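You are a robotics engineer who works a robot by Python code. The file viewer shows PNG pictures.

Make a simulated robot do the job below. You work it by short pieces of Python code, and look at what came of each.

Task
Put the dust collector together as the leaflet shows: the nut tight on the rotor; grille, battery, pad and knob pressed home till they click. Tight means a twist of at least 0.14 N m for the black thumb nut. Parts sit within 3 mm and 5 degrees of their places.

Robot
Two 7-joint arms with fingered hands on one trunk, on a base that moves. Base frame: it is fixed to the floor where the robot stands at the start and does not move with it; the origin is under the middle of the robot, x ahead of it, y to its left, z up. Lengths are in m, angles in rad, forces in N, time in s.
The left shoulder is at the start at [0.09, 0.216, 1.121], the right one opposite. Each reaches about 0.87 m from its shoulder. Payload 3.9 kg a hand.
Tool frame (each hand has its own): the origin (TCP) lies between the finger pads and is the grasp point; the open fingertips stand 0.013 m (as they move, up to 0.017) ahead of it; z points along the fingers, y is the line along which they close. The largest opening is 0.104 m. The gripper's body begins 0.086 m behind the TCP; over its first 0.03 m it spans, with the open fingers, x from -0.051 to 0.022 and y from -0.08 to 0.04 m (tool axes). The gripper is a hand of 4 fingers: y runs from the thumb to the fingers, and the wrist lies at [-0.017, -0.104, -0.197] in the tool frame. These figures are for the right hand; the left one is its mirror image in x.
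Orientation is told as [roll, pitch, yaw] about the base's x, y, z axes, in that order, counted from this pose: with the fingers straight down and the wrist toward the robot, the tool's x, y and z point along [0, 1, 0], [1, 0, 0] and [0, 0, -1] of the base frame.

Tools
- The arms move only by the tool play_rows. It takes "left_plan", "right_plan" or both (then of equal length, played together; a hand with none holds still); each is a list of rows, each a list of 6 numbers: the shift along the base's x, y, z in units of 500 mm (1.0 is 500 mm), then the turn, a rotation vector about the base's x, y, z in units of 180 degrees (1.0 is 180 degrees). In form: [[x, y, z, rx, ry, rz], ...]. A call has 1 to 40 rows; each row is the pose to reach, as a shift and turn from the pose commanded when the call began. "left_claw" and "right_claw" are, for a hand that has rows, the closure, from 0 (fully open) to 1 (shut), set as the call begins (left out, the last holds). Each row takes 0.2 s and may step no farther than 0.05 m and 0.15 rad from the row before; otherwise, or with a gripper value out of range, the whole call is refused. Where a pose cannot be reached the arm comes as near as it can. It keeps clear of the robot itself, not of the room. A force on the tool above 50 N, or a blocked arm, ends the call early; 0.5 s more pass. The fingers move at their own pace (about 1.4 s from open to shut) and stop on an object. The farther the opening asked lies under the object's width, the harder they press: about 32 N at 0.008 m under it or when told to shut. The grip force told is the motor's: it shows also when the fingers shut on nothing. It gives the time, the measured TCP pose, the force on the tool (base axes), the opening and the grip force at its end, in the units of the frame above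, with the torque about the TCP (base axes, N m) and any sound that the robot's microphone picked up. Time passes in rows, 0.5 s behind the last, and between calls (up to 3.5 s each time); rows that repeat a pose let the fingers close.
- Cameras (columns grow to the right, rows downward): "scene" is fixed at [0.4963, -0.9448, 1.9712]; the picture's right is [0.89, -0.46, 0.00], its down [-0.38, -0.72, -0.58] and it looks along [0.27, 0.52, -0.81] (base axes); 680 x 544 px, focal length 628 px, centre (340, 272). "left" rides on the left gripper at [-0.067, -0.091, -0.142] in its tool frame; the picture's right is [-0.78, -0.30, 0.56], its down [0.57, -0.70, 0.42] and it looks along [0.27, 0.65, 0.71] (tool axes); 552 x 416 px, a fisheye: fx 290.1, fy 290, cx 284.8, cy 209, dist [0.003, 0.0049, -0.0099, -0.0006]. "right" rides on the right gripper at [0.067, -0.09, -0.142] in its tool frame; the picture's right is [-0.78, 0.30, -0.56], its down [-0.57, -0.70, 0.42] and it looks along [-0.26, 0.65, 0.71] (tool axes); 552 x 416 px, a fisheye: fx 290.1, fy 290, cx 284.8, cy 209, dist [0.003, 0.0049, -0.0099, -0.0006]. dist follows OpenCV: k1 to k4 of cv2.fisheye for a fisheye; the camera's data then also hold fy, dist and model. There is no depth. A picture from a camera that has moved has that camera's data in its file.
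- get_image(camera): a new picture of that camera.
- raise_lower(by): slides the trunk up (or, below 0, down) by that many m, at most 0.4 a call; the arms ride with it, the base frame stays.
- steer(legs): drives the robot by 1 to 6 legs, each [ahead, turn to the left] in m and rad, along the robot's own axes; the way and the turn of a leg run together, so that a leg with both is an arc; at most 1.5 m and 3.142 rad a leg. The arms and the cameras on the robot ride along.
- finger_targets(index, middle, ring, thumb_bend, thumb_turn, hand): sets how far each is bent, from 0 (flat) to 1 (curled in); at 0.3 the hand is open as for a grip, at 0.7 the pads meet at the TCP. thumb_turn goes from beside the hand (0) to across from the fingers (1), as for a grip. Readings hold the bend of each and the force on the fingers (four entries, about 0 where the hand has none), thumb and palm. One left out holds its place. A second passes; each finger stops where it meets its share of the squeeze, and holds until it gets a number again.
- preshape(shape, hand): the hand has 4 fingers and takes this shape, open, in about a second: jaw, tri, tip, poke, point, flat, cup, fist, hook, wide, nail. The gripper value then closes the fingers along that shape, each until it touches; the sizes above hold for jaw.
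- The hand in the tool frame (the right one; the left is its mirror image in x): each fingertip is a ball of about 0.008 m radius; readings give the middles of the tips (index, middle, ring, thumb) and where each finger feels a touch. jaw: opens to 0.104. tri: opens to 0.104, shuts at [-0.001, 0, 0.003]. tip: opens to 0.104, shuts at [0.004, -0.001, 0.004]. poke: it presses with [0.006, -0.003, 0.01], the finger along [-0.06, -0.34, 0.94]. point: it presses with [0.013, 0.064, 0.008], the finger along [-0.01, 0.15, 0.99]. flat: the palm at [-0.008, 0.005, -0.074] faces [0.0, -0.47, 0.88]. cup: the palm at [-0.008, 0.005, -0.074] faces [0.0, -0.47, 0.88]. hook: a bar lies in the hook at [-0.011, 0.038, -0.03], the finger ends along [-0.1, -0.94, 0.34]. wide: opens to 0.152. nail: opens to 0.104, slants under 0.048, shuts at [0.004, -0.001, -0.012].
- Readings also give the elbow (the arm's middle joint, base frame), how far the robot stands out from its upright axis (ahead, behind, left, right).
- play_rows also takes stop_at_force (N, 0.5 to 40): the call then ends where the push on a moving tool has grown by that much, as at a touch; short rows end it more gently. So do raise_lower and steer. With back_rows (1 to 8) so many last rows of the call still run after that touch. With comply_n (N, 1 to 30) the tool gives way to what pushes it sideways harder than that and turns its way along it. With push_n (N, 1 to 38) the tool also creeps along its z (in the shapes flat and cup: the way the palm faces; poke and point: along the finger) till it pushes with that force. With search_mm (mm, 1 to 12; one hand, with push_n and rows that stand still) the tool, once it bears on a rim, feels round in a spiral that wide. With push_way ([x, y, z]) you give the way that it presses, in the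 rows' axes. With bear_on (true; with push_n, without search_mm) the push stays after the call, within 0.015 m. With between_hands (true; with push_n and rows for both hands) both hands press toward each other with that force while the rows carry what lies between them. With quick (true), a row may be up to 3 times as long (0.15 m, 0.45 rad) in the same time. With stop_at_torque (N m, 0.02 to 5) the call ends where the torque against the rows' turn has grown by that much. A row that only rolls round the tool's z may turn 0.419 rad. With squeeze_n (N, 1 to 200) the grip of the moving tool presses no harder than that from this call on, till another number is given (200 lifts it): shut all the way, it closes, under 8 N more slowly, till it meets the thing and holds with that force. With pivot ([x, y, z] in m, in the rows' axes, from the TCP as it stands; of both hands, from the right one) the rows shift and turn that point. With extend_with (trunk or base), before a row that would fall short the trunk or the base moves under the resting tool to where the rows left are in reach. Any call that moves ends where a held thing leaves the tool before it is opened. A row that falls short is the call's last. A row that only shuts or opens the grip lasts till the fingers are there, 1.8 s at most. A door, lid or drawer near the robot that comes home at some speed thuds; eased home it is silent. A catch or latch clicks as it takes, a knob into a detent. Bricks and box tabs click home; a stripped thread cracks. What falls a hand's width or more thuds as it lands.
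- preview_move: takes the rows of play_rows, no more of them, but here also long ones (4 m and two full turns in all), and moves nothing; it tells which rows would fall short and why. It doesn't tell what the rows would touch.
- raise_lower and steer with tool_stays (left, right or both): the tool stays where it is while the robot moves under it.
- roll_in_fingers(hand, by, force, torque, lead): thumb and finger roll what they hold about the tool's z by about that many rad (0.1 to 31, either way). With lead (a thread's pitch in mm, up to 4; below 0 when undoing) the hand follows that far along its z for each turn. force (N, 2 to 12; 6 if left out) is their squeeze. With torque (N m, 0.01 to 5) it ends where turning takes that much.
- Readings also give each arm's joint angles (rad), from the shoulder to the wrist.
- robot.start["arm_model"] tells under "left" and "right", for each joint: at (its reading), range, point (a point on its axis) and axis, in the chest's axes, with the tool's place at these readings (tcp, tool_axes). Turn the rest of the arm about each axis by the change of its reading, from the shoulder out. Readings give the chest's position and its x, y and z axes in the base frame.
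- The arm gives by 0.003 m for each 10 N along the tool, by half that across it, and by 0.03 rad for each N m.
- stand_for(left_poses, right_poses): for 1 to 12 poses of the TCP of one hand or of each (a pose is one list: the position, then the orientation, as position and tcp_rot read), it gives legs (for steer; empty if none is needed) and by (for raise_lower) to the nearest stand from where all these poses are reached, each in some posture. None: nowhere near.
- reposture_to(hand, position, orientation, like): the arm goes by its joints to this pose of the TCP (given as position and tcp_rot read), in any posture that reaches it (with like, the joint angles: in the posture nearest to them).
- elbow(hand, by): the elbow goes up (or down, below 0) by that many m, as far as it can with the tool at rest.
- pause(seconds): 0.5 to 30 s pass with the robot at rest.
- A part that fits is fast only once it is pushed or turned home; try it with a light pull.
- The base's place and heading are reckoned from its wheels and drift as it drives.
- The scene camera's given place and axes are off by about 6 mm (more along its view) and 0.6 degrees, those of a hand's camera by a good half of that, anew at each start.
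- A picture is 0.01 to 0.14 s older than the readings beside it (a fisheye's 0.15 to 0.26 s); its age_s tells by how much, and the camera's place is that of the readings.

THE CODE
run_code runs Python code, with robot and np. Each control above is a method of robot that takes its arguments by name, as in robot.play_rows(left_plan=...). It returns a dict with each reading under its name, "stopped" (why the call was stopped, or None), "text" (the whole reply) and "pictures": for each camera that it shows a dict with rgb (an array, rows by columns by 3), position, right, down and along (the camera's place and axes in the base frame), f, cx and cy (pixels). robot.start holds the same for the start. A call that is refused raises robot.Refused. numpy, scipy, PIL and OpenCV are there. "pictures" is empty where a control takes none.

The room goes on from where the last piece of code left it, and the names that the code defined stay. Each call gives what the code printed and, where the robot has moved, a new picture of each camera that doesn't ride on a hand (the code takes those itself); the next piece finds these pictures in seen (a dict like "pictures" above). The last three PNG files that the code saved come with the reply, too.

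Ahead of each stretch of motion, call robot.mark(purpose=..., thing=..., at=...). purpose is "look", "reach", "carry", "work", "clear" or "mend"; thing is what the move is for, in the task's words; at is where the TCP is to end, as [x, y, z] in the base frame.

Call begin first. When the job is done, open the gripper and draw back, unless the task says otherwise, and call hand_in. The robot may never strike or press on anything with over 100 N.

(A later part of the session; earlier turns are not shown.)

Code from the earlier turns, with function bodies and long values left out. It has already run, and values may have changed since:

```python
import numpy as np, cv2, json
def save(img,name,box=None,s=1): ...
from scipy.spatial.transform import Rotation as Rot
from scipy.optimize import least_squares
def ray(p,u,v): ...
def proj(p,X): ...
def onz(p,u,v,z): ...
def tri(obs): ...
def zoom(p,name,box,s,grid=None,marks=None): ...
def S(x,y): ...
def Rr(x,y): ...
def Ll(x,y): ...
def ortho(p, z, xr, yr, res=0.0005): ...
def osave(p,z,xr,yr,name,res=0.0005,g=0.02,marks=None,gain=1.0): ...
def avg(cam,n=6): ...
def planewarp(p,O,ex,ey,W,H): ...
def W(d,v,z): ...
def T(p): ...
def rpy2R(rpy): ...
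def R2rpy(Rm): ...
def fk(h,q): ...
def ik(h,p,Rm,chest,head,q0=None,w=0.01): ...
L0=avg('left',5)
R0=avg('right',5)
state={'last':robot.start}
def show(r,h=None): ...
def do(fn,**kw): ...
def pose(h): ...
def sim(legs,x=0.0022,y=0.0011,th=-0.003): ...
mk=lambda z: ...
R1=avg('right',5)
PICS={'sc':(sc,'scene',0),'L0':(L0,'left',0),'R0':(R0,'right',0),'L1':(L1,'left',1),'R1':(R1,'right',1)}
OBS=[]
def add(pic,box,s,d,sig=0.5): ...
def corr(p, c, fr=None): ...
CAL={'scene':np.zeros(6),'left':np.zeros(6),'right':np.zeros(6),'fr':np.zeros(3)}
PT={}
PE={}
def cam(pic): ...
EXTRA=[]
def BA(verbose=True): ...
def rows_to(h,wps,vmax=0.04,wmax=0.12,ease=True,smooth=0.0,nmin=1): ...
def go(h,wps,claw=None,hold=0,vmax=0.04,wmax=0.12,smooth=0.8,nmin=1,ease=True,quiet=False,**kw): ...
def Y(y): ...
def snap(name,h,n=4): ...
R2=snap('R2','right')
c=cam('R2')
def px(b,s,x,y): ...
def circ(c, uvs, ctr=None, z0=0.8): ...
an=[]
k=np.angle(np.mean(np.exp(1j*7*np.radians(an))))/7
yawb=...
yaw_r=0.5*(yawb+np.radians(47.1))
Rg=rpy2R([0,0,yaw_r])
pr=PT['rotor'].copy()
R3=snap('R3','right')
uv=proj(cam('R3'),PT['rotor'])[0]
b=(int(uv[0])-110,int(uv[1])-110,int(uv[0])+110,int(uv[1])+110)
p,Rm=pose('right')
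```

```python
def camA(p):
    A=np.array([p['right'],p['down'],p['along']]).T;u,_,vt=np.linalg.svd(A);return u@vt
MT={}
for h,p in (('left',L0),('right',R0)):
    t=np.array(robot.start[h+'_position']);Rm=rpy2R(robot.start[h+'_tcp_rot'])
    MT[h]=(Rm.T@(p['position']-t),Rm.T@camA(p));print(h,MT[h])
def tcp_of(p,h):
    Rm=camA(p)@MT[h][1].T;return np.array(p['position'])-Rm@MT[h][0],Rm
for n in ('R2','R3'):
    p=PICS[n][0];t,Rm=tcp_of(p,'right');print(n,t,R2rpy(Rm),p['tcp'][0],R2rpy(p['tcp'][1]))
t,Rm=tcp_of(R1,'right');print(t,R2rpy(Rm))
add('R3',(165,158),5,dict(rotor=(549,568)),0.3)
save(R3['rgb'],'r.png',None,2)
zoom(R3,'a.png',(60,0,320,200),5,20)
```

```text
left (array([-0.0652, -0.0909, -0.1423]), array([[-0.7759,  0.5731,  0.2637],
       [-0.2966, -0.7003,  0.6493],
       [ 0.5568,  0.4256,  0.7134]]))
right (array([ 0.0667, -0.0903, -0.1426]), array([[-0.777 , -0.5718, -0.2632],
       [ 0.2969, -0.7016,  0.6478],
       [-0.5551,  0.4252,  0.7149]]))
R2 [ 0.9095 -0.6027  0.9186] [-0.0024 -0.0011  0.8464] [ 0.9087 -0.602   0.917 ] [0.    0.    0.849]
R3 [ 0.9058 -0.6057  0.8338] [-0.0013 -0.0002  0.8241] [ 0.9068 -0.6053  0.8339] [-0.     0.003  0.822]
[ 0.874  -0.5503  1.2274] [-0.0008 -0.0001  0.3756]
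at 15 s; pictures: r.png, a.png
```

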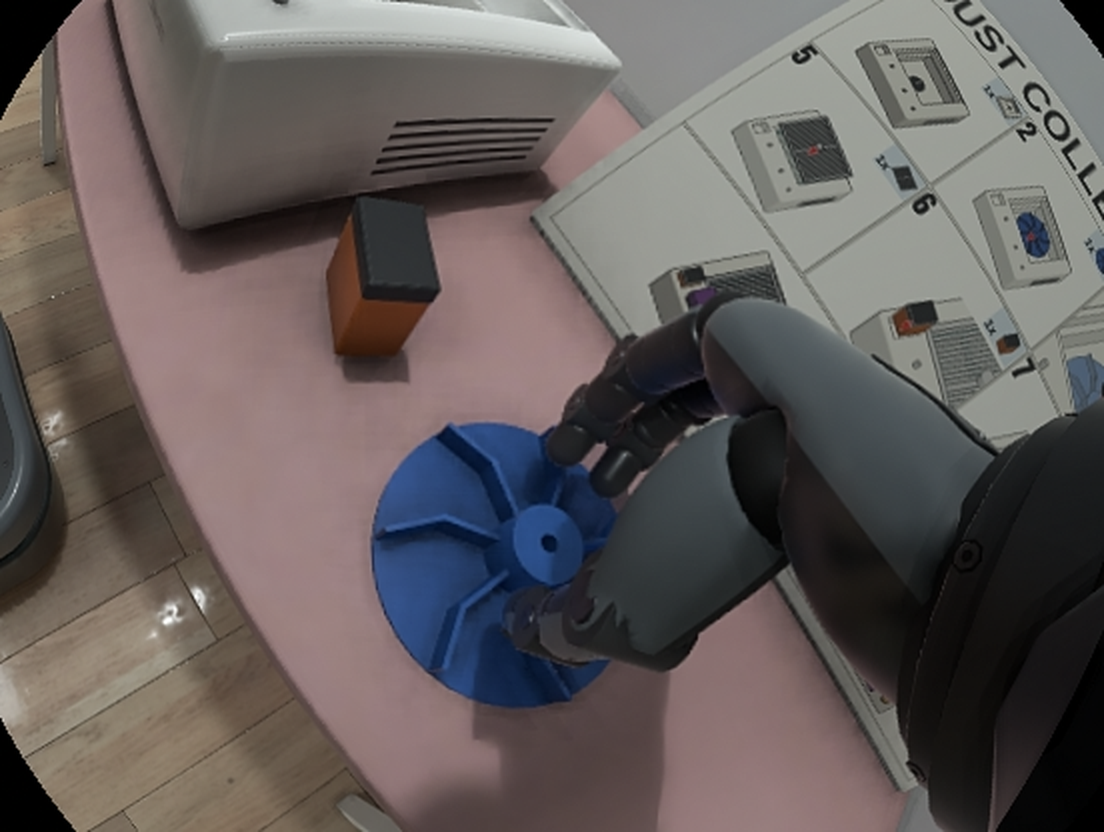

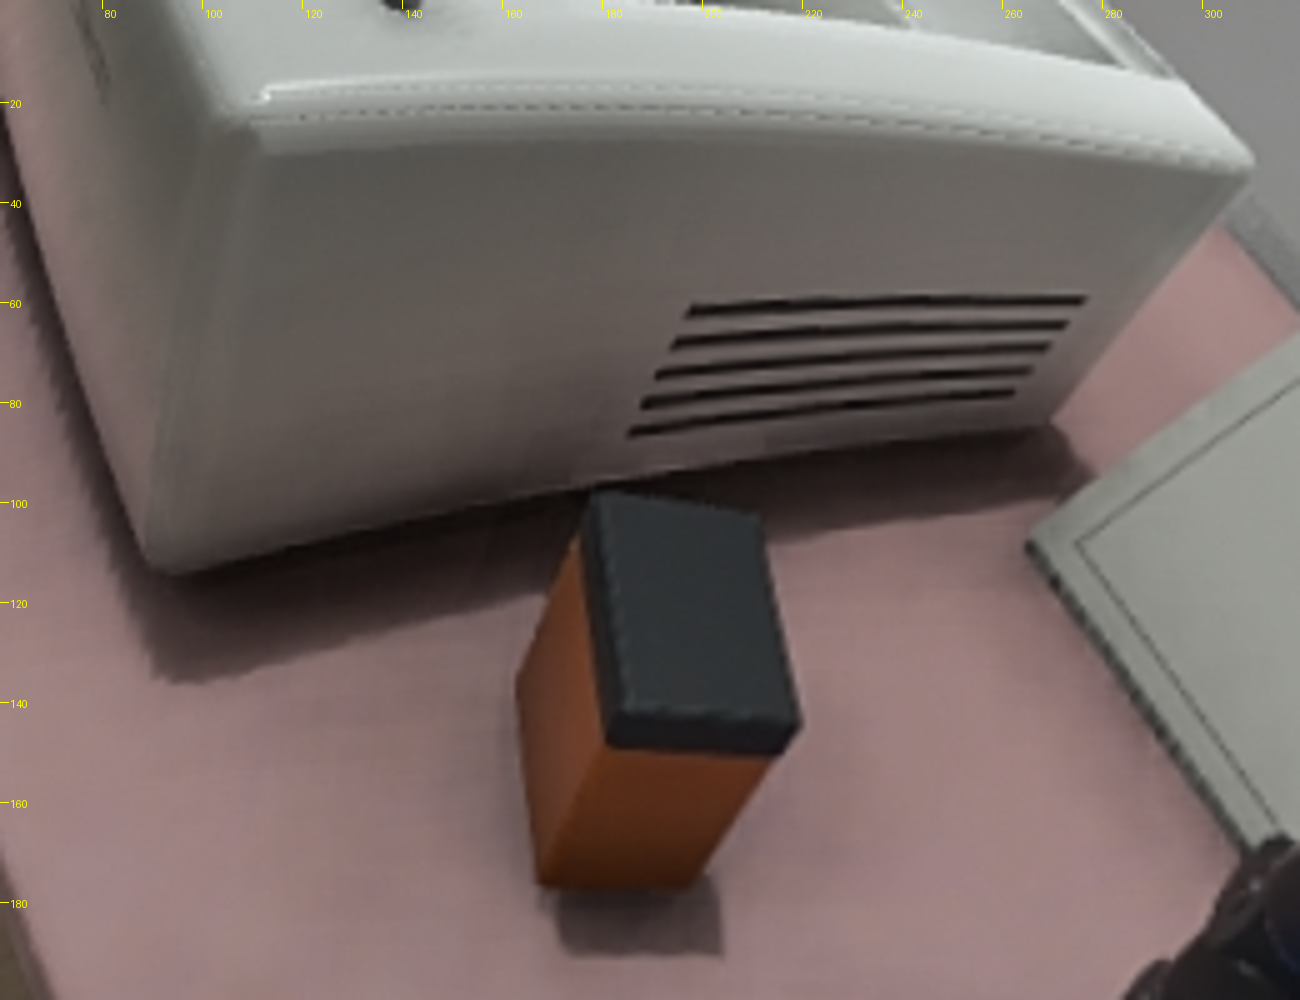

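```python
add('R3',(60,0),5,dict(leafBL=(1026,542),frameBL=(1077,544),b1=(758,515),b2=(802,720),b3=(617,712),b4=(594,491),v1=(688,313),v2=(1086,299),v3=(627,434),v4=(1015,392),bb3=(537,885),bb2=(694,888),cav_fr=(1124,66)),0.5)
add('R2',(40,0),5,dict(frameBL=(1001,773),v1=(645,638),v2=(1006,564),v3=(609,720),v4=(956,636),bb3=(537,1107),bb2=(650,1110)),0.5)
add('R1',(0,130),5,dict(frameBL=(829,588)),0.5)
add('sc',(270,230),5,dict(frameBL=(797,536)),0.5)
import inspect
PSIG=[.0007,.0018]
src_BA='''
def BA(verbose=True,only=None):
    names=sorted({o[1] for o in OBS if sum(1 for q in OBS if q[1]==o[1])>1})
    for n in names:
        if n not in PT: PT[n]=tri([(cam(o[0]),o[2],o[3]) for o in OBS if o[1]==n])[0]
    pics=[k for k in PICS if PICS[k][1]!='scene' and any(o[0]==k for o in OBS)]
    x0=np.r_[CAL['scene'],CAL['left'],CAL['right'],CAL['fr'],np.concatenate([PE.get(k,np.zeros(6)) for k in pics]),np.concatenate([PT[n] for n in names])]
    ob=[o for o in OBS if o[1] in names];n0=21+6*len(pics)
    by={k:[o for o in ob if o[0]==k] for k in PICS};ob=[o for k in PICS for o in by[k]]
    arr={k:(np.array([o[2:4] for o in by[k]]),np.array([o[4] for o in by[k]])[:,None],[names.index(o[1]) for o in by[k]]) for k in PICS if by[k]}
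    def f(x):
        CAL['scene'],CAL['left'],CAL['right'],CAL['fr']=x[:6],x[6:12],x[12:18],x[18:21]
        for i,k in enumerate(pics): PE[k]=x[21+6*i:27+6*i]
        PP=x[n0:].reshape(-1,3)
        for i,n in enumerate(names): PT[n]=PP[i]
        res=[]
        for k in arr:
            res.append(((proj(cam(k),PP[arr[k][2]])-arr[k][0])/arr[k][1]).ravel())
        res+= [x[:3]/.006,x[3:6]/.008,x[6:9]/.0025,x[9:12]/.005,x[12:15]/.0025,x[15:18]/.005,x[18:20]/.01,x[20:21]/.02]
        res+= [np.concatenate([np.r_[PE[k][:3]/PSIG[0],PE[k][3:]/PSIG[1]] for k in pics])]
        for e in EXTRA: res.append(np.atleast_1d(e()))
        return np.concatenate(res)
    s=least_squares(f,x0,loss='soft_l1',f_scale=2,x_scale=0.001,max_nfev=25);r=f(s.x)
    C=np.linalg.inv(s.jac.T@s.jac);sd=np.sqrt(np.diag(C))
    if verbose:
        print('rms',np.sqrt(np.mean(r[:2*len(ob)]**2)))
        for i,o in enumerate(ob):
            if np.hypot(r[2*i],r[2*i+1])>2.5: print(' bad',o[0],o[1],r[2*i:2*i+2]*o[4])
        for k in CAL: print(k,CAL[k])
        for i,n in enumerate(names):
            if only is None or n in only: print(n,PT[n],'T',T(PT[n]),'sd',np.round(sd[n0+3*i:n0+3+3*i]*1000,1))
'''
exec(src_BA)
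BA(only=['rotor','spin','motor','stud1','stud2','stud3','nut','bb2','bb3','b1','b2','b3','b4'])
for k in PE: print(k,PE[k])
MT['right']=(np.array([.0668,-.0903,-.1423]),MT['right'][1]);MT['left']=(np.array([-.0666,-.0907,-.1423]),MT['left'][1])
```

```text
rms 0.4296042957618436
scene [0.0015 0.0012 0.0012 0.0054 0.003  0.0015]
left [ 0.0013  0.0003  0.0021 -0.0041 -0.0011  0.0005]
right [-0.0001 -0.0012 -0.0036 -0.001   0.     -0.0013]
fr [-0.0025 -0.0013  0.0045]
b1 [ 0.8821 -0.4798  0.8408] T [ 0.6621 -0.7549  0.8408] sd [1.9 2.2 2.8]
b2 [ 0.8807 -0.518   0.8409] T [ 0.6477 -0.7902  0.8409] sd [2.  2.2 2.9]
b3 [ 0.855  -0.5178  0.8403] T [ 0.6236 -0.7812  0.8403] sd [1.9 2.2 2.9]
b4 [ 0.8565 -0.4794  0.8412] T [ 0.6382 -0.7457  0.8412] sd [1.9 2.2 2.8]
bb2 [ 0.877  -0.5231  0.8055] T [ 0.6424 -0.7937  0.8055] sd [2.3 2.6 4.2]
bb3 [ 0.8558 -0.5173  0.7968] T [ 0.6245 -0.781   0.7968] sd [2.2 2.8 4.5]
motor [ 0.8826 -0.3165  0.8106] T [ 0.7191 -0.6018  0.8106] sd [2.1 2.2 3.1]
nut [ 0.9911 -0.2556  0.8115] T [ 0.8419 -0.5821  0.8115] sd [2.6 2.5 4.3]
rotor [ 0.9082 -0.6045  0.8196] T [ 0.6436 -0.8809  0.8196] sd [2.1 2.  3.1]
spin [ 0.8827 -0.3166  0.8409] T [ 0.7191 -0.6019  0.8409] sd [2.  2.2 2.7]
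stud1 [ 0.7738 -0.3197  0.8972] T [ 0.6158 -0.5672  0.8972] sd [2.  2.2 2.5]
stud2 [ 0.7983 -0.3853  0.8968] T [ 0.6162 -0.6373  0.8968] sd [1.9 2.1 2.5]
stud3 [ 0.8157 -0.4319  0.8971] T [ 0.6163 -0.687   0.8971] sd [1.9 2.1 2.5]
L0 [-0.      0.0001  0.0002 -0.0004 -0.0002  0.0003]
R0 [-0.      0.0002  0.     -0.0005 -0.     -0.0004]
L1 [ 0.0001 -0.0001 -0.     -0.0001  0.0001 -0.0002]
R1 [ 0.     -0.0003 -0.0001  0.0005 -0.0001 -0.0004]
R2 [-0.0002  0.0009 -0.0005 -0.     -0.0002 -0.0011]
R3 [ 0.0002 -0.0008  0.0003 -0.0001  0.0003  0.0019]
at 15 s; pictures: none, as the robot has not moved
```

```python
CMD={h:[*pose(h),1] for h in ('left','right')}
def meas(h):
    r=state['last']; return np.array(r[h+'_position']),rpy2R(r[h+'_tcp_rot'])
def fuse(h,p,Rm):
    c=CMD[h];c[2]=min(c[2]+1,6);g=1/c[2]
    c[0]=c[0]+g*(p-c[0]);c[1]=Rot.from_rotvec(g*Rot.from_matrix(Rm@c[1].T).as_rotvec()).as_matrix()@c[1]
fuse('right',*tcp_of(R3,'right'))
def pose(h): return CMD[h][0].copy(),CMD[h][1].copy()
def do(fn,**kw):
    r=getattr(robot,fn)(**kw); state['last']=r
    for h in ('left','right'):
        pl=kw.get(h+'_plan');p,Rm=meas(h);F=np.array(r[h+'_ft_force'])
        moved=pl is not None or (kw.get('hand')==h and fn not in('preshape','finger_targets')) or fn in('steer','raise_lower')
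        plain=fn=='play_rows' and not r['stopped'] and not any(k in kw for k in('push_n','comply_n','search_mm'))
        if pl is not None and plain:
            l=np.array(pl[-1]);CMD[h][0]=CMD[h][0]+l[:3]*.5;CMD[h][1]=Rot.from_rotvec(l[3:]*np.pi).as_matrix()@CMD[h][1]
            if np.linalg.norm(F)<3:
                if np.linalg.norm(p-CMD[h][0])>0.005: print('!! off by',p-CMD[h][0]);CMD[h]=[p,Rm,1]
                else: fuse(h,p,Rm)
        elif moved:
            CMD[h]=[p-np.array([.00015,.00015,.0003])*F*(np.linalg.norm(F)>2),Rm,1]
    return r
def snap(name,h,n=4):
    p=avg(h,n);t,Rm=tcp_of(p,h);p['tcp_raw']=(t,Rm)
    if np.linalg.norm(state['last'][h+'_ft_force'])<3:
        if np.linalg.norm(t-CMD[h][0])<0.004: fuse(h,t,Rm)
        t,Rm=pose(h)
        p['position']=t+Rm@MT[h][0];p['right'],p['down'],p['along']=(Rm@MT[h][1]).T
    p['tcp']=(t,Rm);p['tips']=np.array(state['last'][h+'_fingertips']);PICS[name]=(p,h,1);return p
pr=PT['rotor'].copy()
r=go('right',[([pr[0],pr[1],0.8185],Rg)],vmax=0.005,stop_at_force=3)
```

```text
t 16.1 stopped: stopped in row 4 (right hand): the force on the tool changed by as much as was asked; the commanded pose now lies on the row's line, as far along as the tool got
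right pos [0.9066, -0.6044, 0.8268] T [ 0.6421 -0.8803  0.8268] rot [0.002, 0.0, 0.822] F [0.1, 0.2, 0.8] M [0.03, -0.01, 0.02] gap 0.0464 grip 0.0
   q [-0.316, 0.723, 0.382, 1.772, 1.215, -1.182, -0.745] ff [1.0, 0.0, 0.0, 0.1, 0.0, 0.1] tips [[0.0094, 0.0311, 0.0035], [-0.0111, 0.0313, 0.0042], [-0.0297, -0.0069, -0.0534], [-0.0002, -0.0316, 0.0025]]
  * right_touch [[0.0071, 0.0334, 0.0123], None, None, None]
  * right joints allow a turn about the tool's z of [4.363, -2.793]
  * stopped in row 4 (right hand) the force on the tool changed by as much as was asked; the commanded pose now lies on the row's line, as far along as the tool got
at 16 s; pictures: scene
```

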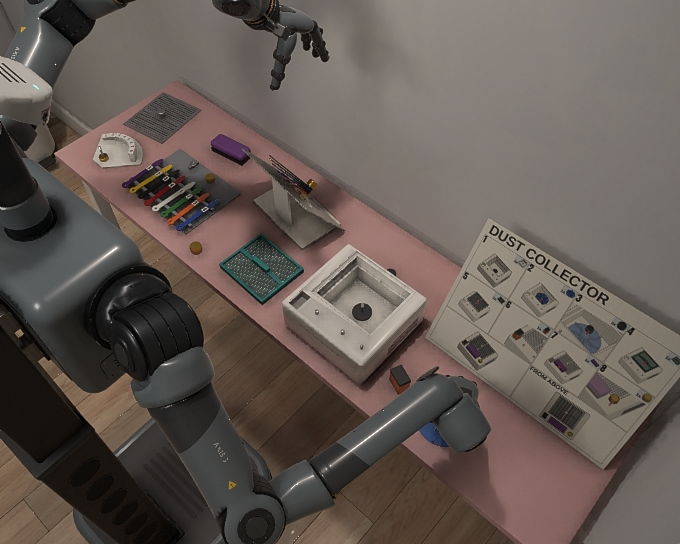

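```python
R4=snap('R4','right');p,Rm=pose('right');print(p)
g=dict(R4);g['rgb']=(255*(R4['rgb']/255.)**0.6).astype(np.uint8)
b=(235,195,335,335)
zoom(g,'a.png',b,8,10,list(proj(cam('R4'),p+np.vstack([R4['tips'],[[0.0071,0.0334,0.0123]]])@Rm.T))+[proj(cam('R4'),PT['rotor'])[0]])
```

```text
[ 0.9072 -0.6038  0.8265]
at 16 s; pictures: a.png
```

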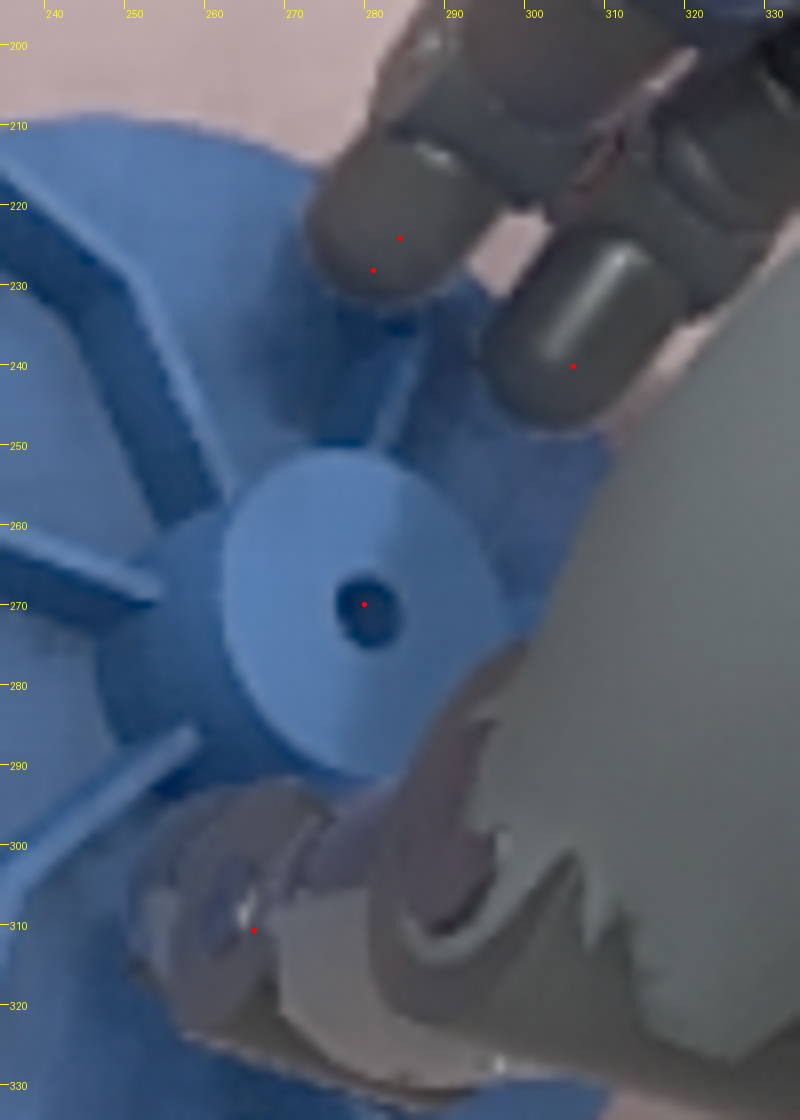

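```python
Rg=rpy2R([0,0,yaw_r+0.10])
r=go('right',[([pr[0]-.0005,pr[1],0.8268],Rg),([pr[0]-.0005,pr[1],0.820],Rg)],claw=0.62,vmax=0.003,wmax=0.04,smooth=0.3,stop_at_force=4)
```

```text
t 17.7 stopped: None
right pos [0.9085, -0.6048, 0.82] T [ 0.6438 -0.8813  0.82  ] rot [0.001, -0.001, 0.918] F [0.8, -0.1, -0.3] M [0.04, -0.03, -0.01] gap 0.0396 grip 0.1
   q [-0.286, 0.747, 0.372, 1.71, 1.281, -1.215, -0.864] ff [0.1, 0.1, 0.0, 0.0, 0.0, 0.0] tips [[0.0086, 0.0284, 0.0036], [-0.0116, 0.0281, 0.0037], [-0.0302, -0.0066, -0.0537], [-0.0008, -0.0292, 0.0031]]
  * right joints allow a turn about the tool's z of [4.363, -2.618]
at 18 s; pictures: scene
```

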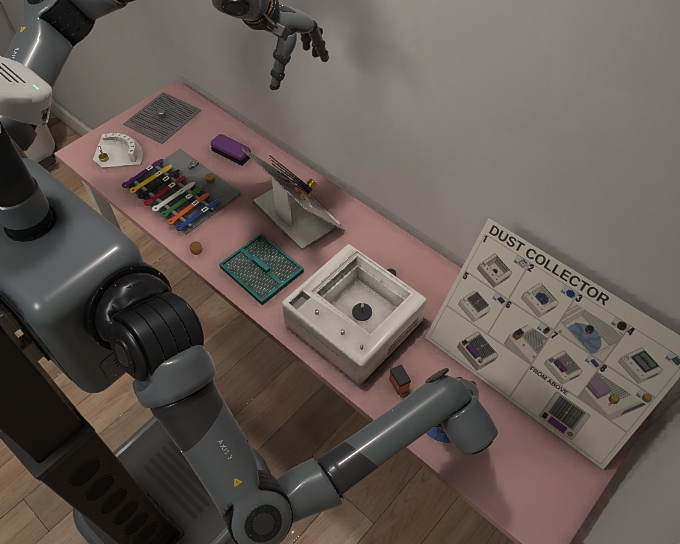

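```python
R5=snap('R5','right')
def grip(h,claw,sq=None,n=1,**kw):
    a={h+'_plan':[[0.]*6]*n,h+'_claw':float(claw)}
    if sq: a['squeeze_n']=sq
    r=do('play_rows',**a,**kw);show(r,h);return r
r=grip('right',1,14)
R6=snap('R6','right');p,Rm=pose('right')
def bright(p,gm=0.6):
    g=dict(p);g['rgb']=(255*(p['rgb']/255.)**gm).astype(np.uint8);return g
b=(235,195,345,335)
zoom(bright(R5),'a.png',b,7,10,[proj(cam('R5'),PT['rotor'])[0]])
zoom(bright(R6),'r.png',b,7,10,list(proj(cam('R6'),p+R6['tips']@Rm.T))+[proj(cam('R6'),PT['rotor'])[0]])
```

```text
t 18.8 stopped: None
right pos [0.9084, -0.6047, 0.8202] T [ 0.6437 -0.8812  0.8202] rot [0.001, 0.0, 0.918] F [-0.3, -0.7, 0.4] M [-0.04, -0.04, 0.0] gap 0.0212 grip 14.1
   q [-0.286, 0.747, 0.372, 1.712, 1.279, -1.215, -0.862] ff [2.8, 1.3, 0.0, 0.0, 4.3, 0.0] tips [[0.0086, 0.0184, 0.0035], [-0.0107, 0.0184, 0.0043], [-0.0302, -0.0078, -0.0552], [-0.0004, -0.0212, 0.0027]]
  * left_mean force [-0.06, -0.19, 0.27]
  * right_mean force [-0.17, 0.01, 0.37]
  * right_touch [[0.0089, 0.012, 0.0051], [-0.0132, 0.0125, 0.0059], None, [-0.0001, -0.0157, 0.0038]]
  * right joints allow a turn about the tool's z of [4.363, -2.618]
at 19 s; pictures: scene, a.png, r.png
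```

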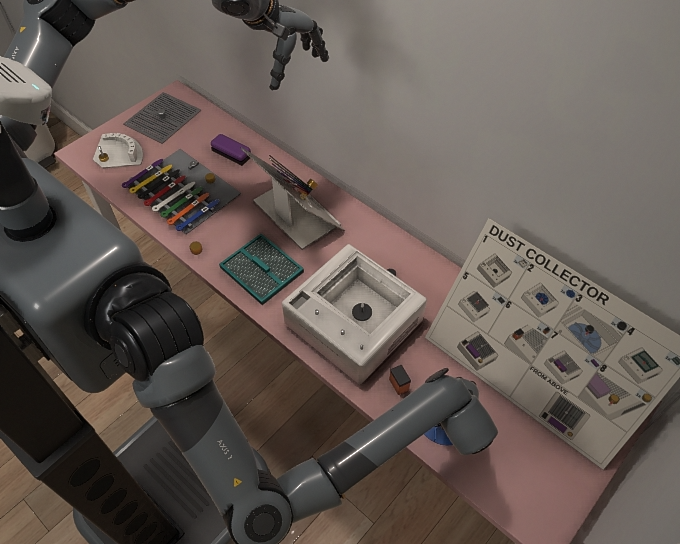

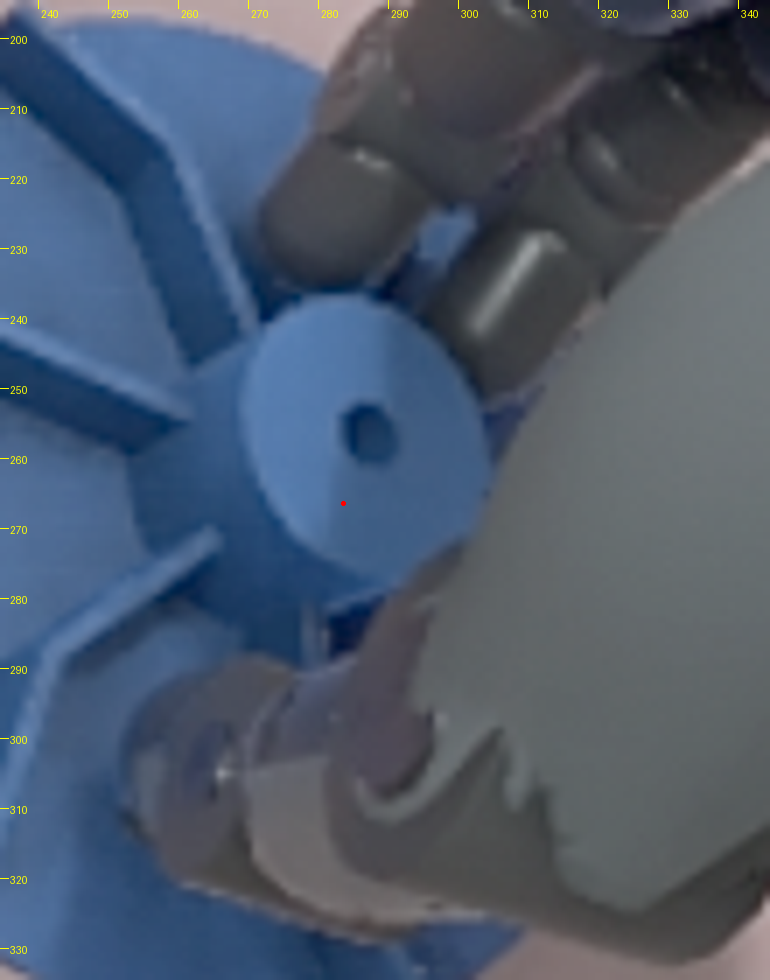

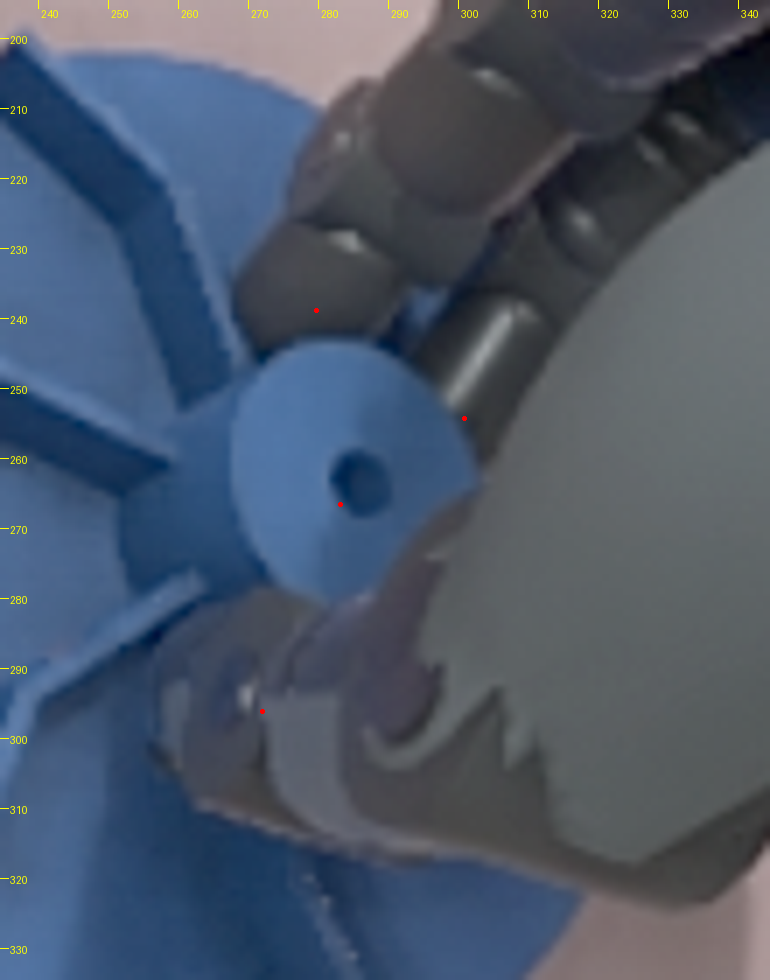

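```python
def tool_ray(name,u,v):
    o,d=ray(cam(name),u,v);p,Rm=PICS[name][0]['tcp'];return Rm.T@(o-p),Rm.T@d
o,d=tool_ray('R6',286.07,263.5)
for z in (-.006,-.004,-.002,0,.002): print(o+d*(z-o[2])/d[2])
add('R4',(235,195),8,dict(rotor=(368,610)),0.3)
robot.mark(purpose='carry',thing='rotor',at=[0.883,-0.317,0.84])
p,_=pose('right')
r=go('right',[(p+[0,0,.03],None),(W(.655,-.83,.95),Y(.6)),(W(.70,-.68,.96),Y(.7))],vmax=0.035)
R7=snap('R7','right');save(R7['rgb'],'r.png',None,2)
```

```text
[ 0.0025 -0.0014 -0.006 ]
[ 0.0015 -0.0001 -0.004 ]
[ 0.0006  0.0012 -0.002 ]
[-0.0004  0.0025  0.    ]
[-0.0013  0.0038  0.002 ]
t 21.5 stopped: None
right pos [0.8911, -0.3959, 0.9596] T [ 0.6996 -0.6792  0.9596] rot [-0.001, 0.003, 1.05] F [-0.9, 0.6, -0.5] M [-0.01, -0.01, 0.0] gap 0.0203 grip 13.7
   q [-0.106, 0.855, 0.126, 2.218, 1.131, -1.344, -0.257] ff [7.9, 5.8, 0.0, 0.1, 12.9, 0.1] tips [[0.0083, 0.0164, 0.0053], [-0.0108, 0.017, 0.0033], [-0.03, -0.0048, -0.0638], [-0.0005, -0.0195, 0.0029]]
  * right_touch [[0.0072, 0.0129, 0.0047], [-0.0109, 0.0133, 0.0048], None, [-0.0003, -0.0139, 0.0032]]
  * right joints allow a turn about the tool's z of [1.745, -3.316]
at 22 s; pictures: scene, r.png
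```

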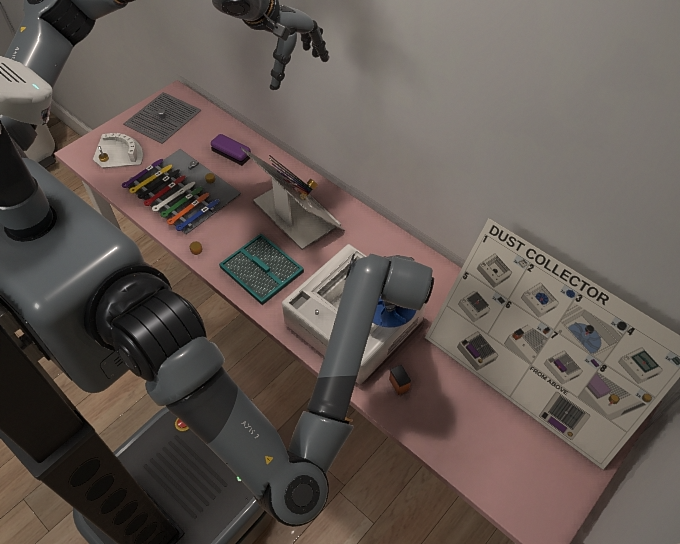

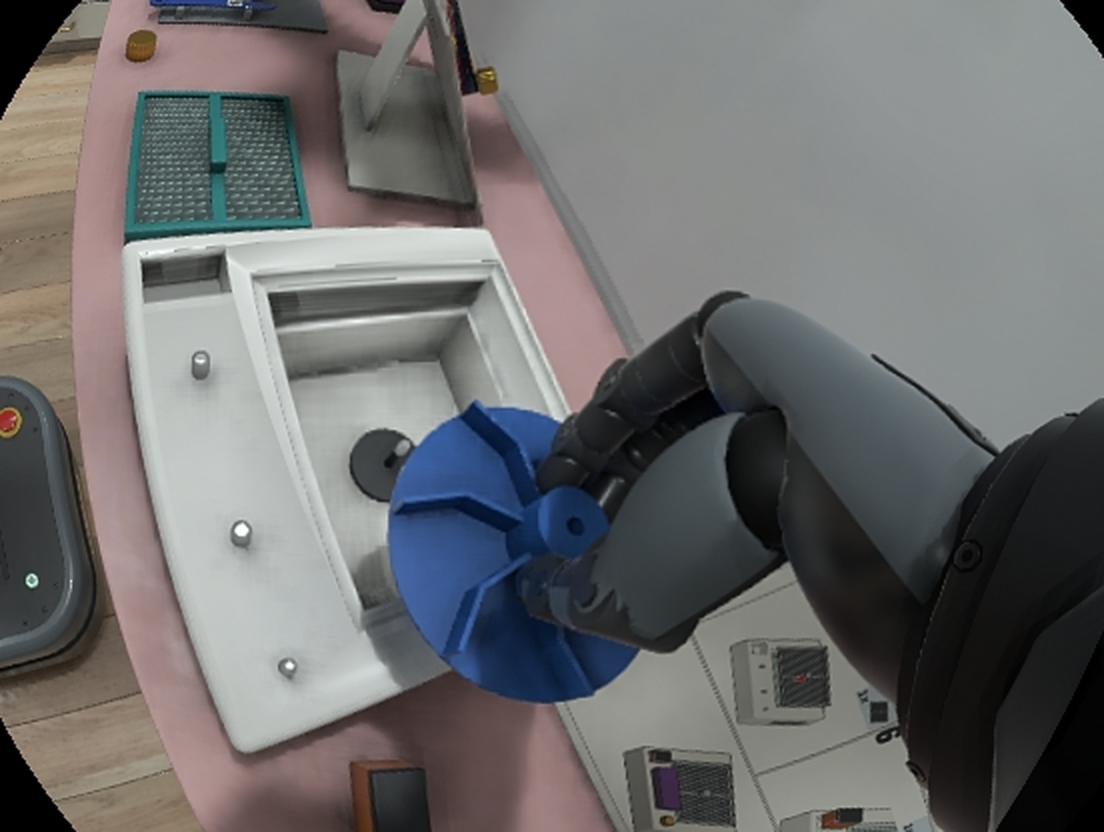

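```python
zoom(bright(R7,0.8),'a.png',(50,100,300,390),4,20)
zoom(bright(R7),'r.png',(180,190,340,360),6,20)
zoom(R7,'l.png',(50,0,260,130),6,20)
```

```text
at 22 s; pictures: a.png, r.png, l.png
```

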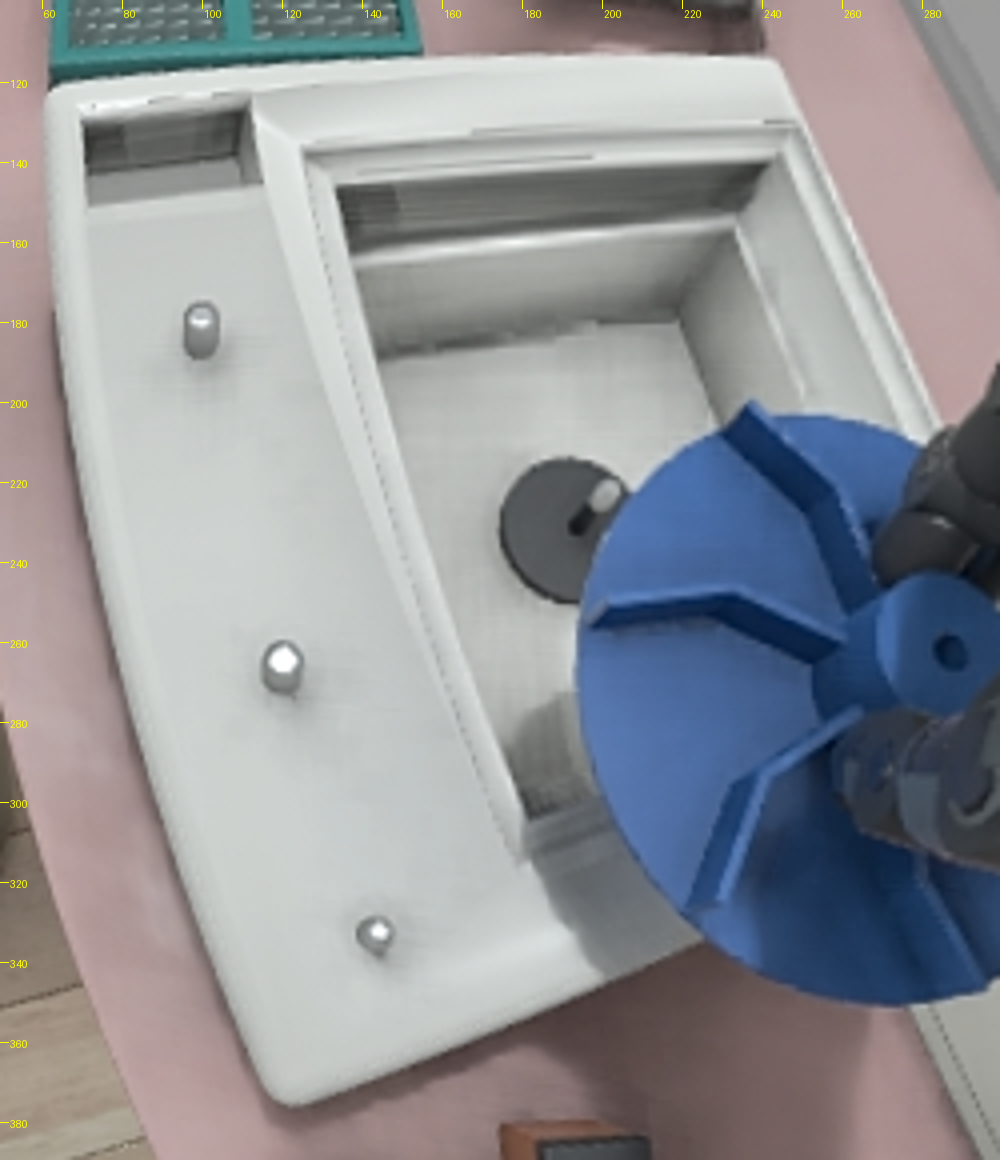

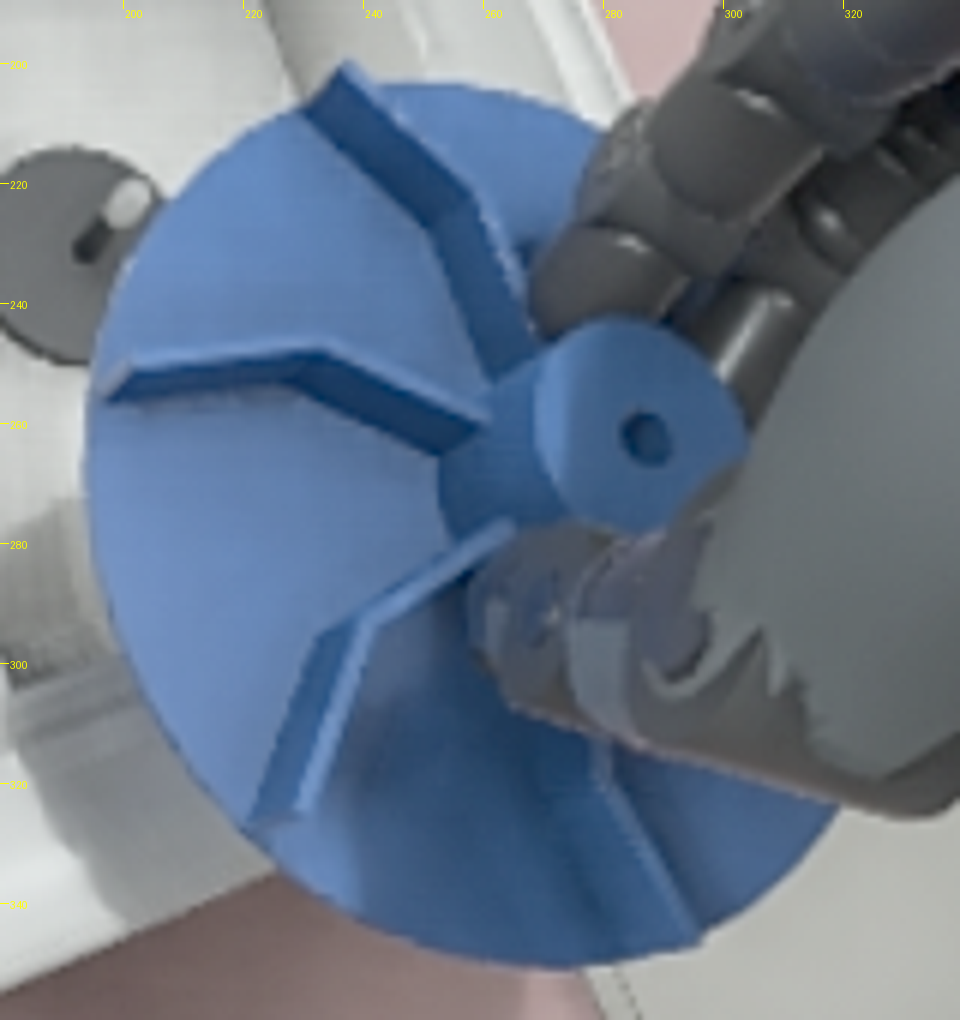

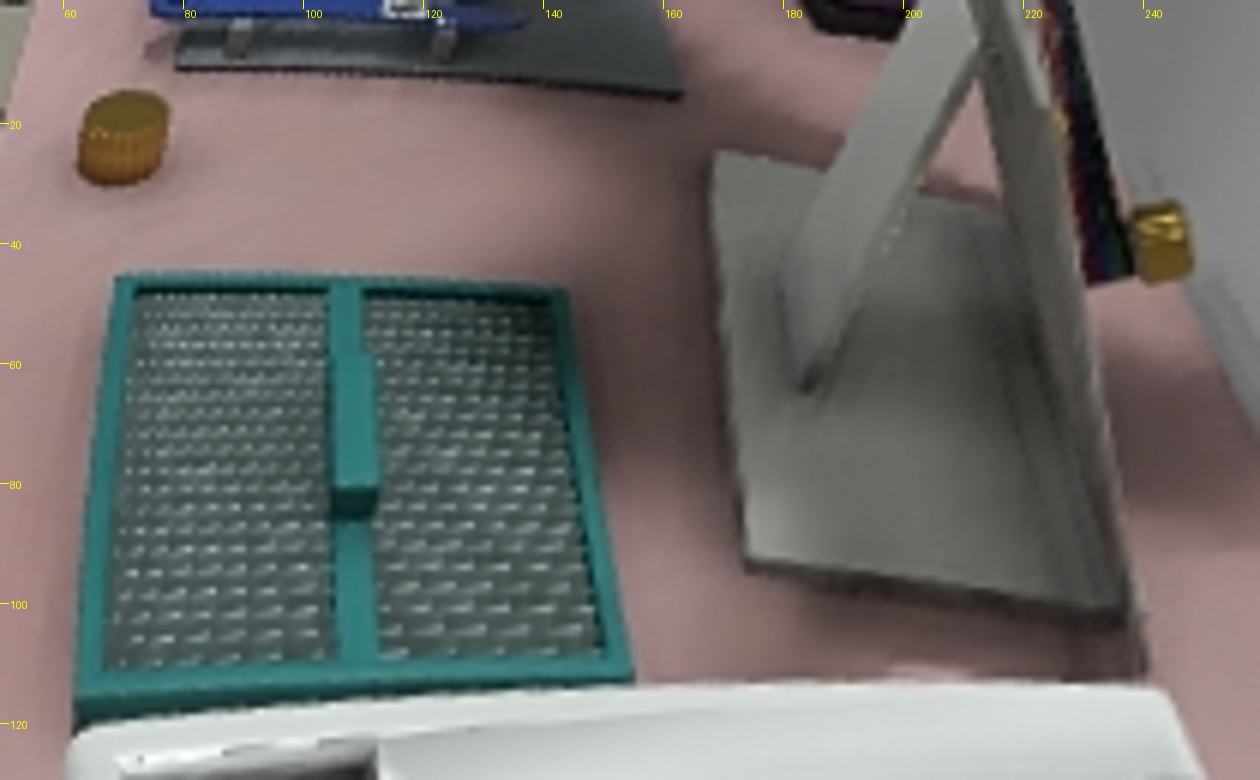

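```python
add('R7',(50,100),4,dict(stud1=(202,315),stud2=(284,660),stud3=(379,932),spin=(609,491),motor=(571,530),cav_fl=(779,162)),0.4)
add('R7',(50,0),6,dict(filt_fr=(635,671),filt_nr=(75,702),filt_fl=(567,289),filt_nl=(115,275),stand=(746,558),knob=(128,113)),0.5)
add('L0',(340,0),5,dict(filt_nl=(378,1297)),0.7)
add('L0',(0,0),2,dict(knob=(766,600)),0.7)
add('sc',(50,70),4,dict(knob=(583,703),filt_nl=(679,778)),0.5)
def toolcam(h):
    p0=PICS['R4' if h=='right' else 'L1'][0];q=dict(p0);q['position']=MT[h][0];q['right'],q['down'],q['along']=MT[h][1].T
    return corr(q,CAL[h])
tipobs=np.array([px((235,195),8,380,233),px((235,195),8,554,360)])
EXTRA.append(lambda:((proj(toolcam('right'),R4['tips'][:2])-tipobs)/1.0).ravel())
def hubc():
    z=0.8202-PT['rotor'][2];return (onz(toolcam('right'),286.07,263.5,z)[:2]-[-.001,-.0002])/.0008
EXTRA.append(hubc)
EXTRA.append(lambda:(PT['rotor'][2]-0.824)/.002)
BA(only=['rotor','spin','motor','stud1','stud2','stud3','nut','bb3','knob','cav_fl','cav_fr','filt_fr','filt_nr','filt_fl','filt_nl'])
def fit_rotor(hole,rim,Rr=0.0547,H=0.0235):
    tc=toolcam('right')
    def f(x):
        n=Rot.from_rotvec([x[3],x[4],0]).apply([0,0,1.]);c0=x[:3];cd=c0+H*n
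        res=list(proj(tc,c0)[0]-hole)
        for u in rim:
            o,d=ray(tc,*u);P=o+d*((cd-o)@n)/(d@n);res.append((np.linalg.norm(P-cd)-Rr)*1500)
        return np.array(res)
    s=least_squares(f,[0,0,-.004,0,0]);return s.x,np.abs(s.fun).max()
b=(180,190)
print(fit_rotor(px(b,6,646,438),[px(b,6,*q) for q in [(85,480),(100,330),(175,195),(260,128),(430,84),(560,110),(120,665),(200,785),(360,918),(560,969),(760,900),(830,820)]]))
```

```text
rms 0.5053098514472945
scene [0.0019 0.0003 0.     0.0042 0.0009 0.0002]
left [ 0.0019  0.0005  0.0002 -0.005   0.0015 -0.0006]
right [ 0.0012 -0.0011 -0.0065 -0.003   0.0014 -0.0052]
fr [-0.0008 -0.0031  0.0048]
bb3 [ 0.8546 -0.52    0.8002] T [ 0.6225 -0.7831  0.8002] sd [1.4 1.9 3.7]
cav_fl [ 0.9177 -0.2253  0.8807] T [ 0.7834 -0.5283  0.8807] sd [1.5 1.8 2.1]
cav_fr [ 0.9671 -0.3665  0.8853] T [ 0.7811 -0.6778  0.8853] sd [1.3 1.1 1.5]
filt_fl [ 0.7715 -0.0186  0.8164] T [ 0.7176 -0.2839  0.8164] sd [1.9 1.9 2.4]
filt_fr [ 0.8172 -0.1576  0.816 ] T [ 0.7125 -0.43    0.816 ] sd [1.6 1.5 2.2]
filt_nl [ 0.651  -0.0581  0.8161] T [ 0.5909 -0.2793  0.8161] sd [1.9 2.  2.4]
filt_nr [ 0.697  -0.1972  0.8141] T [ 0.5861 -0.4257  0.8141] sd [1.5 1.5 2. ]
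knob [0.6211 0.017  0.8184] T [ 0.5888 -0.1986  0.8184] sd [2.1 2.3 2.7]
motor [ 0.8801 -0.3193  0.8133] T [ 0.7157 -0.6035  0.8133] sd [1.3 1.1 2.1]
nut [ 0.9888 -0.2585  0.8143] T [ 0.8388 -0.5841  0.8143] sd [2.1 1.6 3.6]
rotor [ 0.9066 -0.6067  0.8238] T [ 0.6413 -0.8824  0.8238] sd [0.9 0.7 1. ]
spin [ 0.8809 -0.3194  0.8431] T [ 0.7164 -0.604   0.8431] sd [1.2 1.  1.6]
stud1 [ 0.7726 -0.3221  0.8992] T [ 0.6138 -0.569   0.8992] sd [1.2 1.  1.5]
stud2 [ 0.7972 -0.3878  0.899 ] T [ 0.6142 -0.6392  0.899 ] sd [1.1 0.9 1.4]
stud3 [ 0.8146 -0.4347  0.8998] T [ 0.6144 -0.6892  0.8998] sd [1.  0.8 1.4]
(array([-0.0014,  0.0016, -0.0033,  0.0152, -0.0321]), np.float64(0.8421843683958686))
at 22 s; pictures: none, as the robot has not moved
```

```python
sp=(PT['spin']+PT['motor'])/2
tilt=Rot.from_rotvec([0.015*.7,-0.032*.7,0]).as_matrix()
Rp=Y(.75)@tilt.T
hb=np.array([-0.0022,0.0012,0.0227])
def over(z): 
    t=np.array([sp[0],sp[1],0])-Rp@hb;t[2]=z;return t
r=go('right',[(over(.945),Rp),(over(.925),Rp)],vmax=0.03)
r=go('right',[(over(.832),Rp)],vmax=0.01,stop_at_force=3,ease=False)
R8=snap('R8','right');save(R8['rgb'],'r.png',None,2)
```

```text
t 23.0 stopped: None
right pos [0.8789, -0.3202, 0.9241] T [ 0.7143 -0.604   0.9241] rot [0.018, -0.011, 1.099] F [1.0, 0.3, -1.3] M [-0.02, 0.0, -0.01] gap 0.0204 grip 14.8
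   q [-0.01, 0.792, -0.124, 2.199, 0.976, -1.265, -0.175] ff [9.4, 5.1, 0.0, 0.0, 13.8, 0.0] tips [[0.0083, 0.0164, 0.0053], [-0.0102, 0.0159, 0.0026], [-0.0296, -0.004, -0.0645], [0.0014, -0.0204, 0.0028]]
  * right_touch [[0.0069, 0.012, 0.005], [-0.0103, 0.012, 0.0029], None, [0.001, -0.0155, 0.0026]]
  * right joints allow a turn about the tool's z of [2.094, -3.316]
t 26.2 stopped: stopped in row 8 (right hand): the force on the tool changed by as much as was asked; the commanded pose now lies on the row's line, as far along as the tool got
right pos [0.8792, -0.3203, 0.8648] T [ 0.7145 -0.6042  0.8648] rot [0.017, -0.014, 1.098] F [0.0, 0.1, -0.4] M [0.03, 0.01, 0.0] gap 0.0202 grip 13.6
   q [-0.056, 0.738, -0.197, 2.103, 0.904, -1.152, -0.255] ff [9.7, 5.4, 0.0, 0.0, 14.3, 0.1] tips [[0.0083, 0.0164, 0.0053], [-0.0102, 0.0159, 0.0026], [-0.0296, -0.004, -0.0645], [0.0014, -0.0204, 0.0028]]
  * right_touch [[0.0072, 0.0121, 0.0046], [-0.0097, 0.0126, 0.0035], None, [0.0005, -0.0148, 0.003]]
  * right joints allow a turn about the tool's z of [2.269, -3.316]
  * stopped in row 8 (right hand) the force on the tool changed by as much as was asked; the commanded pose now lies on the row's line, as far along as the tool got
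at 26 s; pictures: scene, r.png
```

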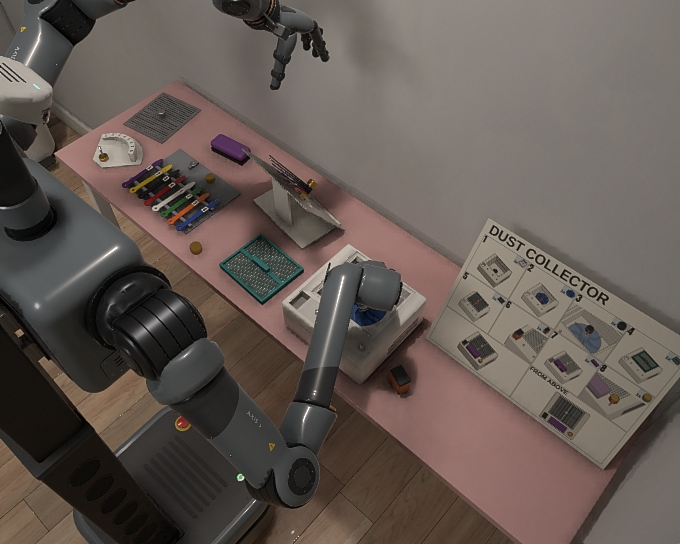

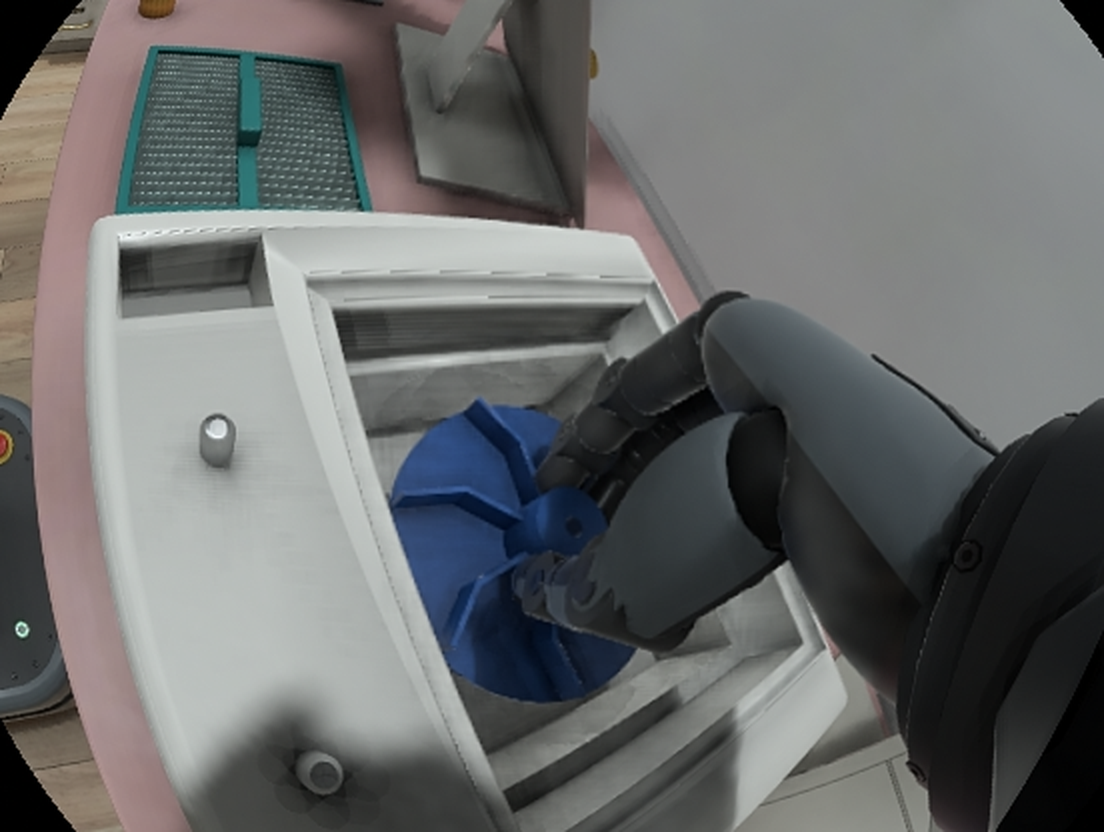

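```python
zoom(bright(R8,.8),'a.png',(40,100,350,416),4,20,proj(cam('R8'),[PT[k] for k in('stud1','stud2','cav_fl','spin','well_fl','well_nl')]))
```

```text
at 26 s; pictures: a.png
```

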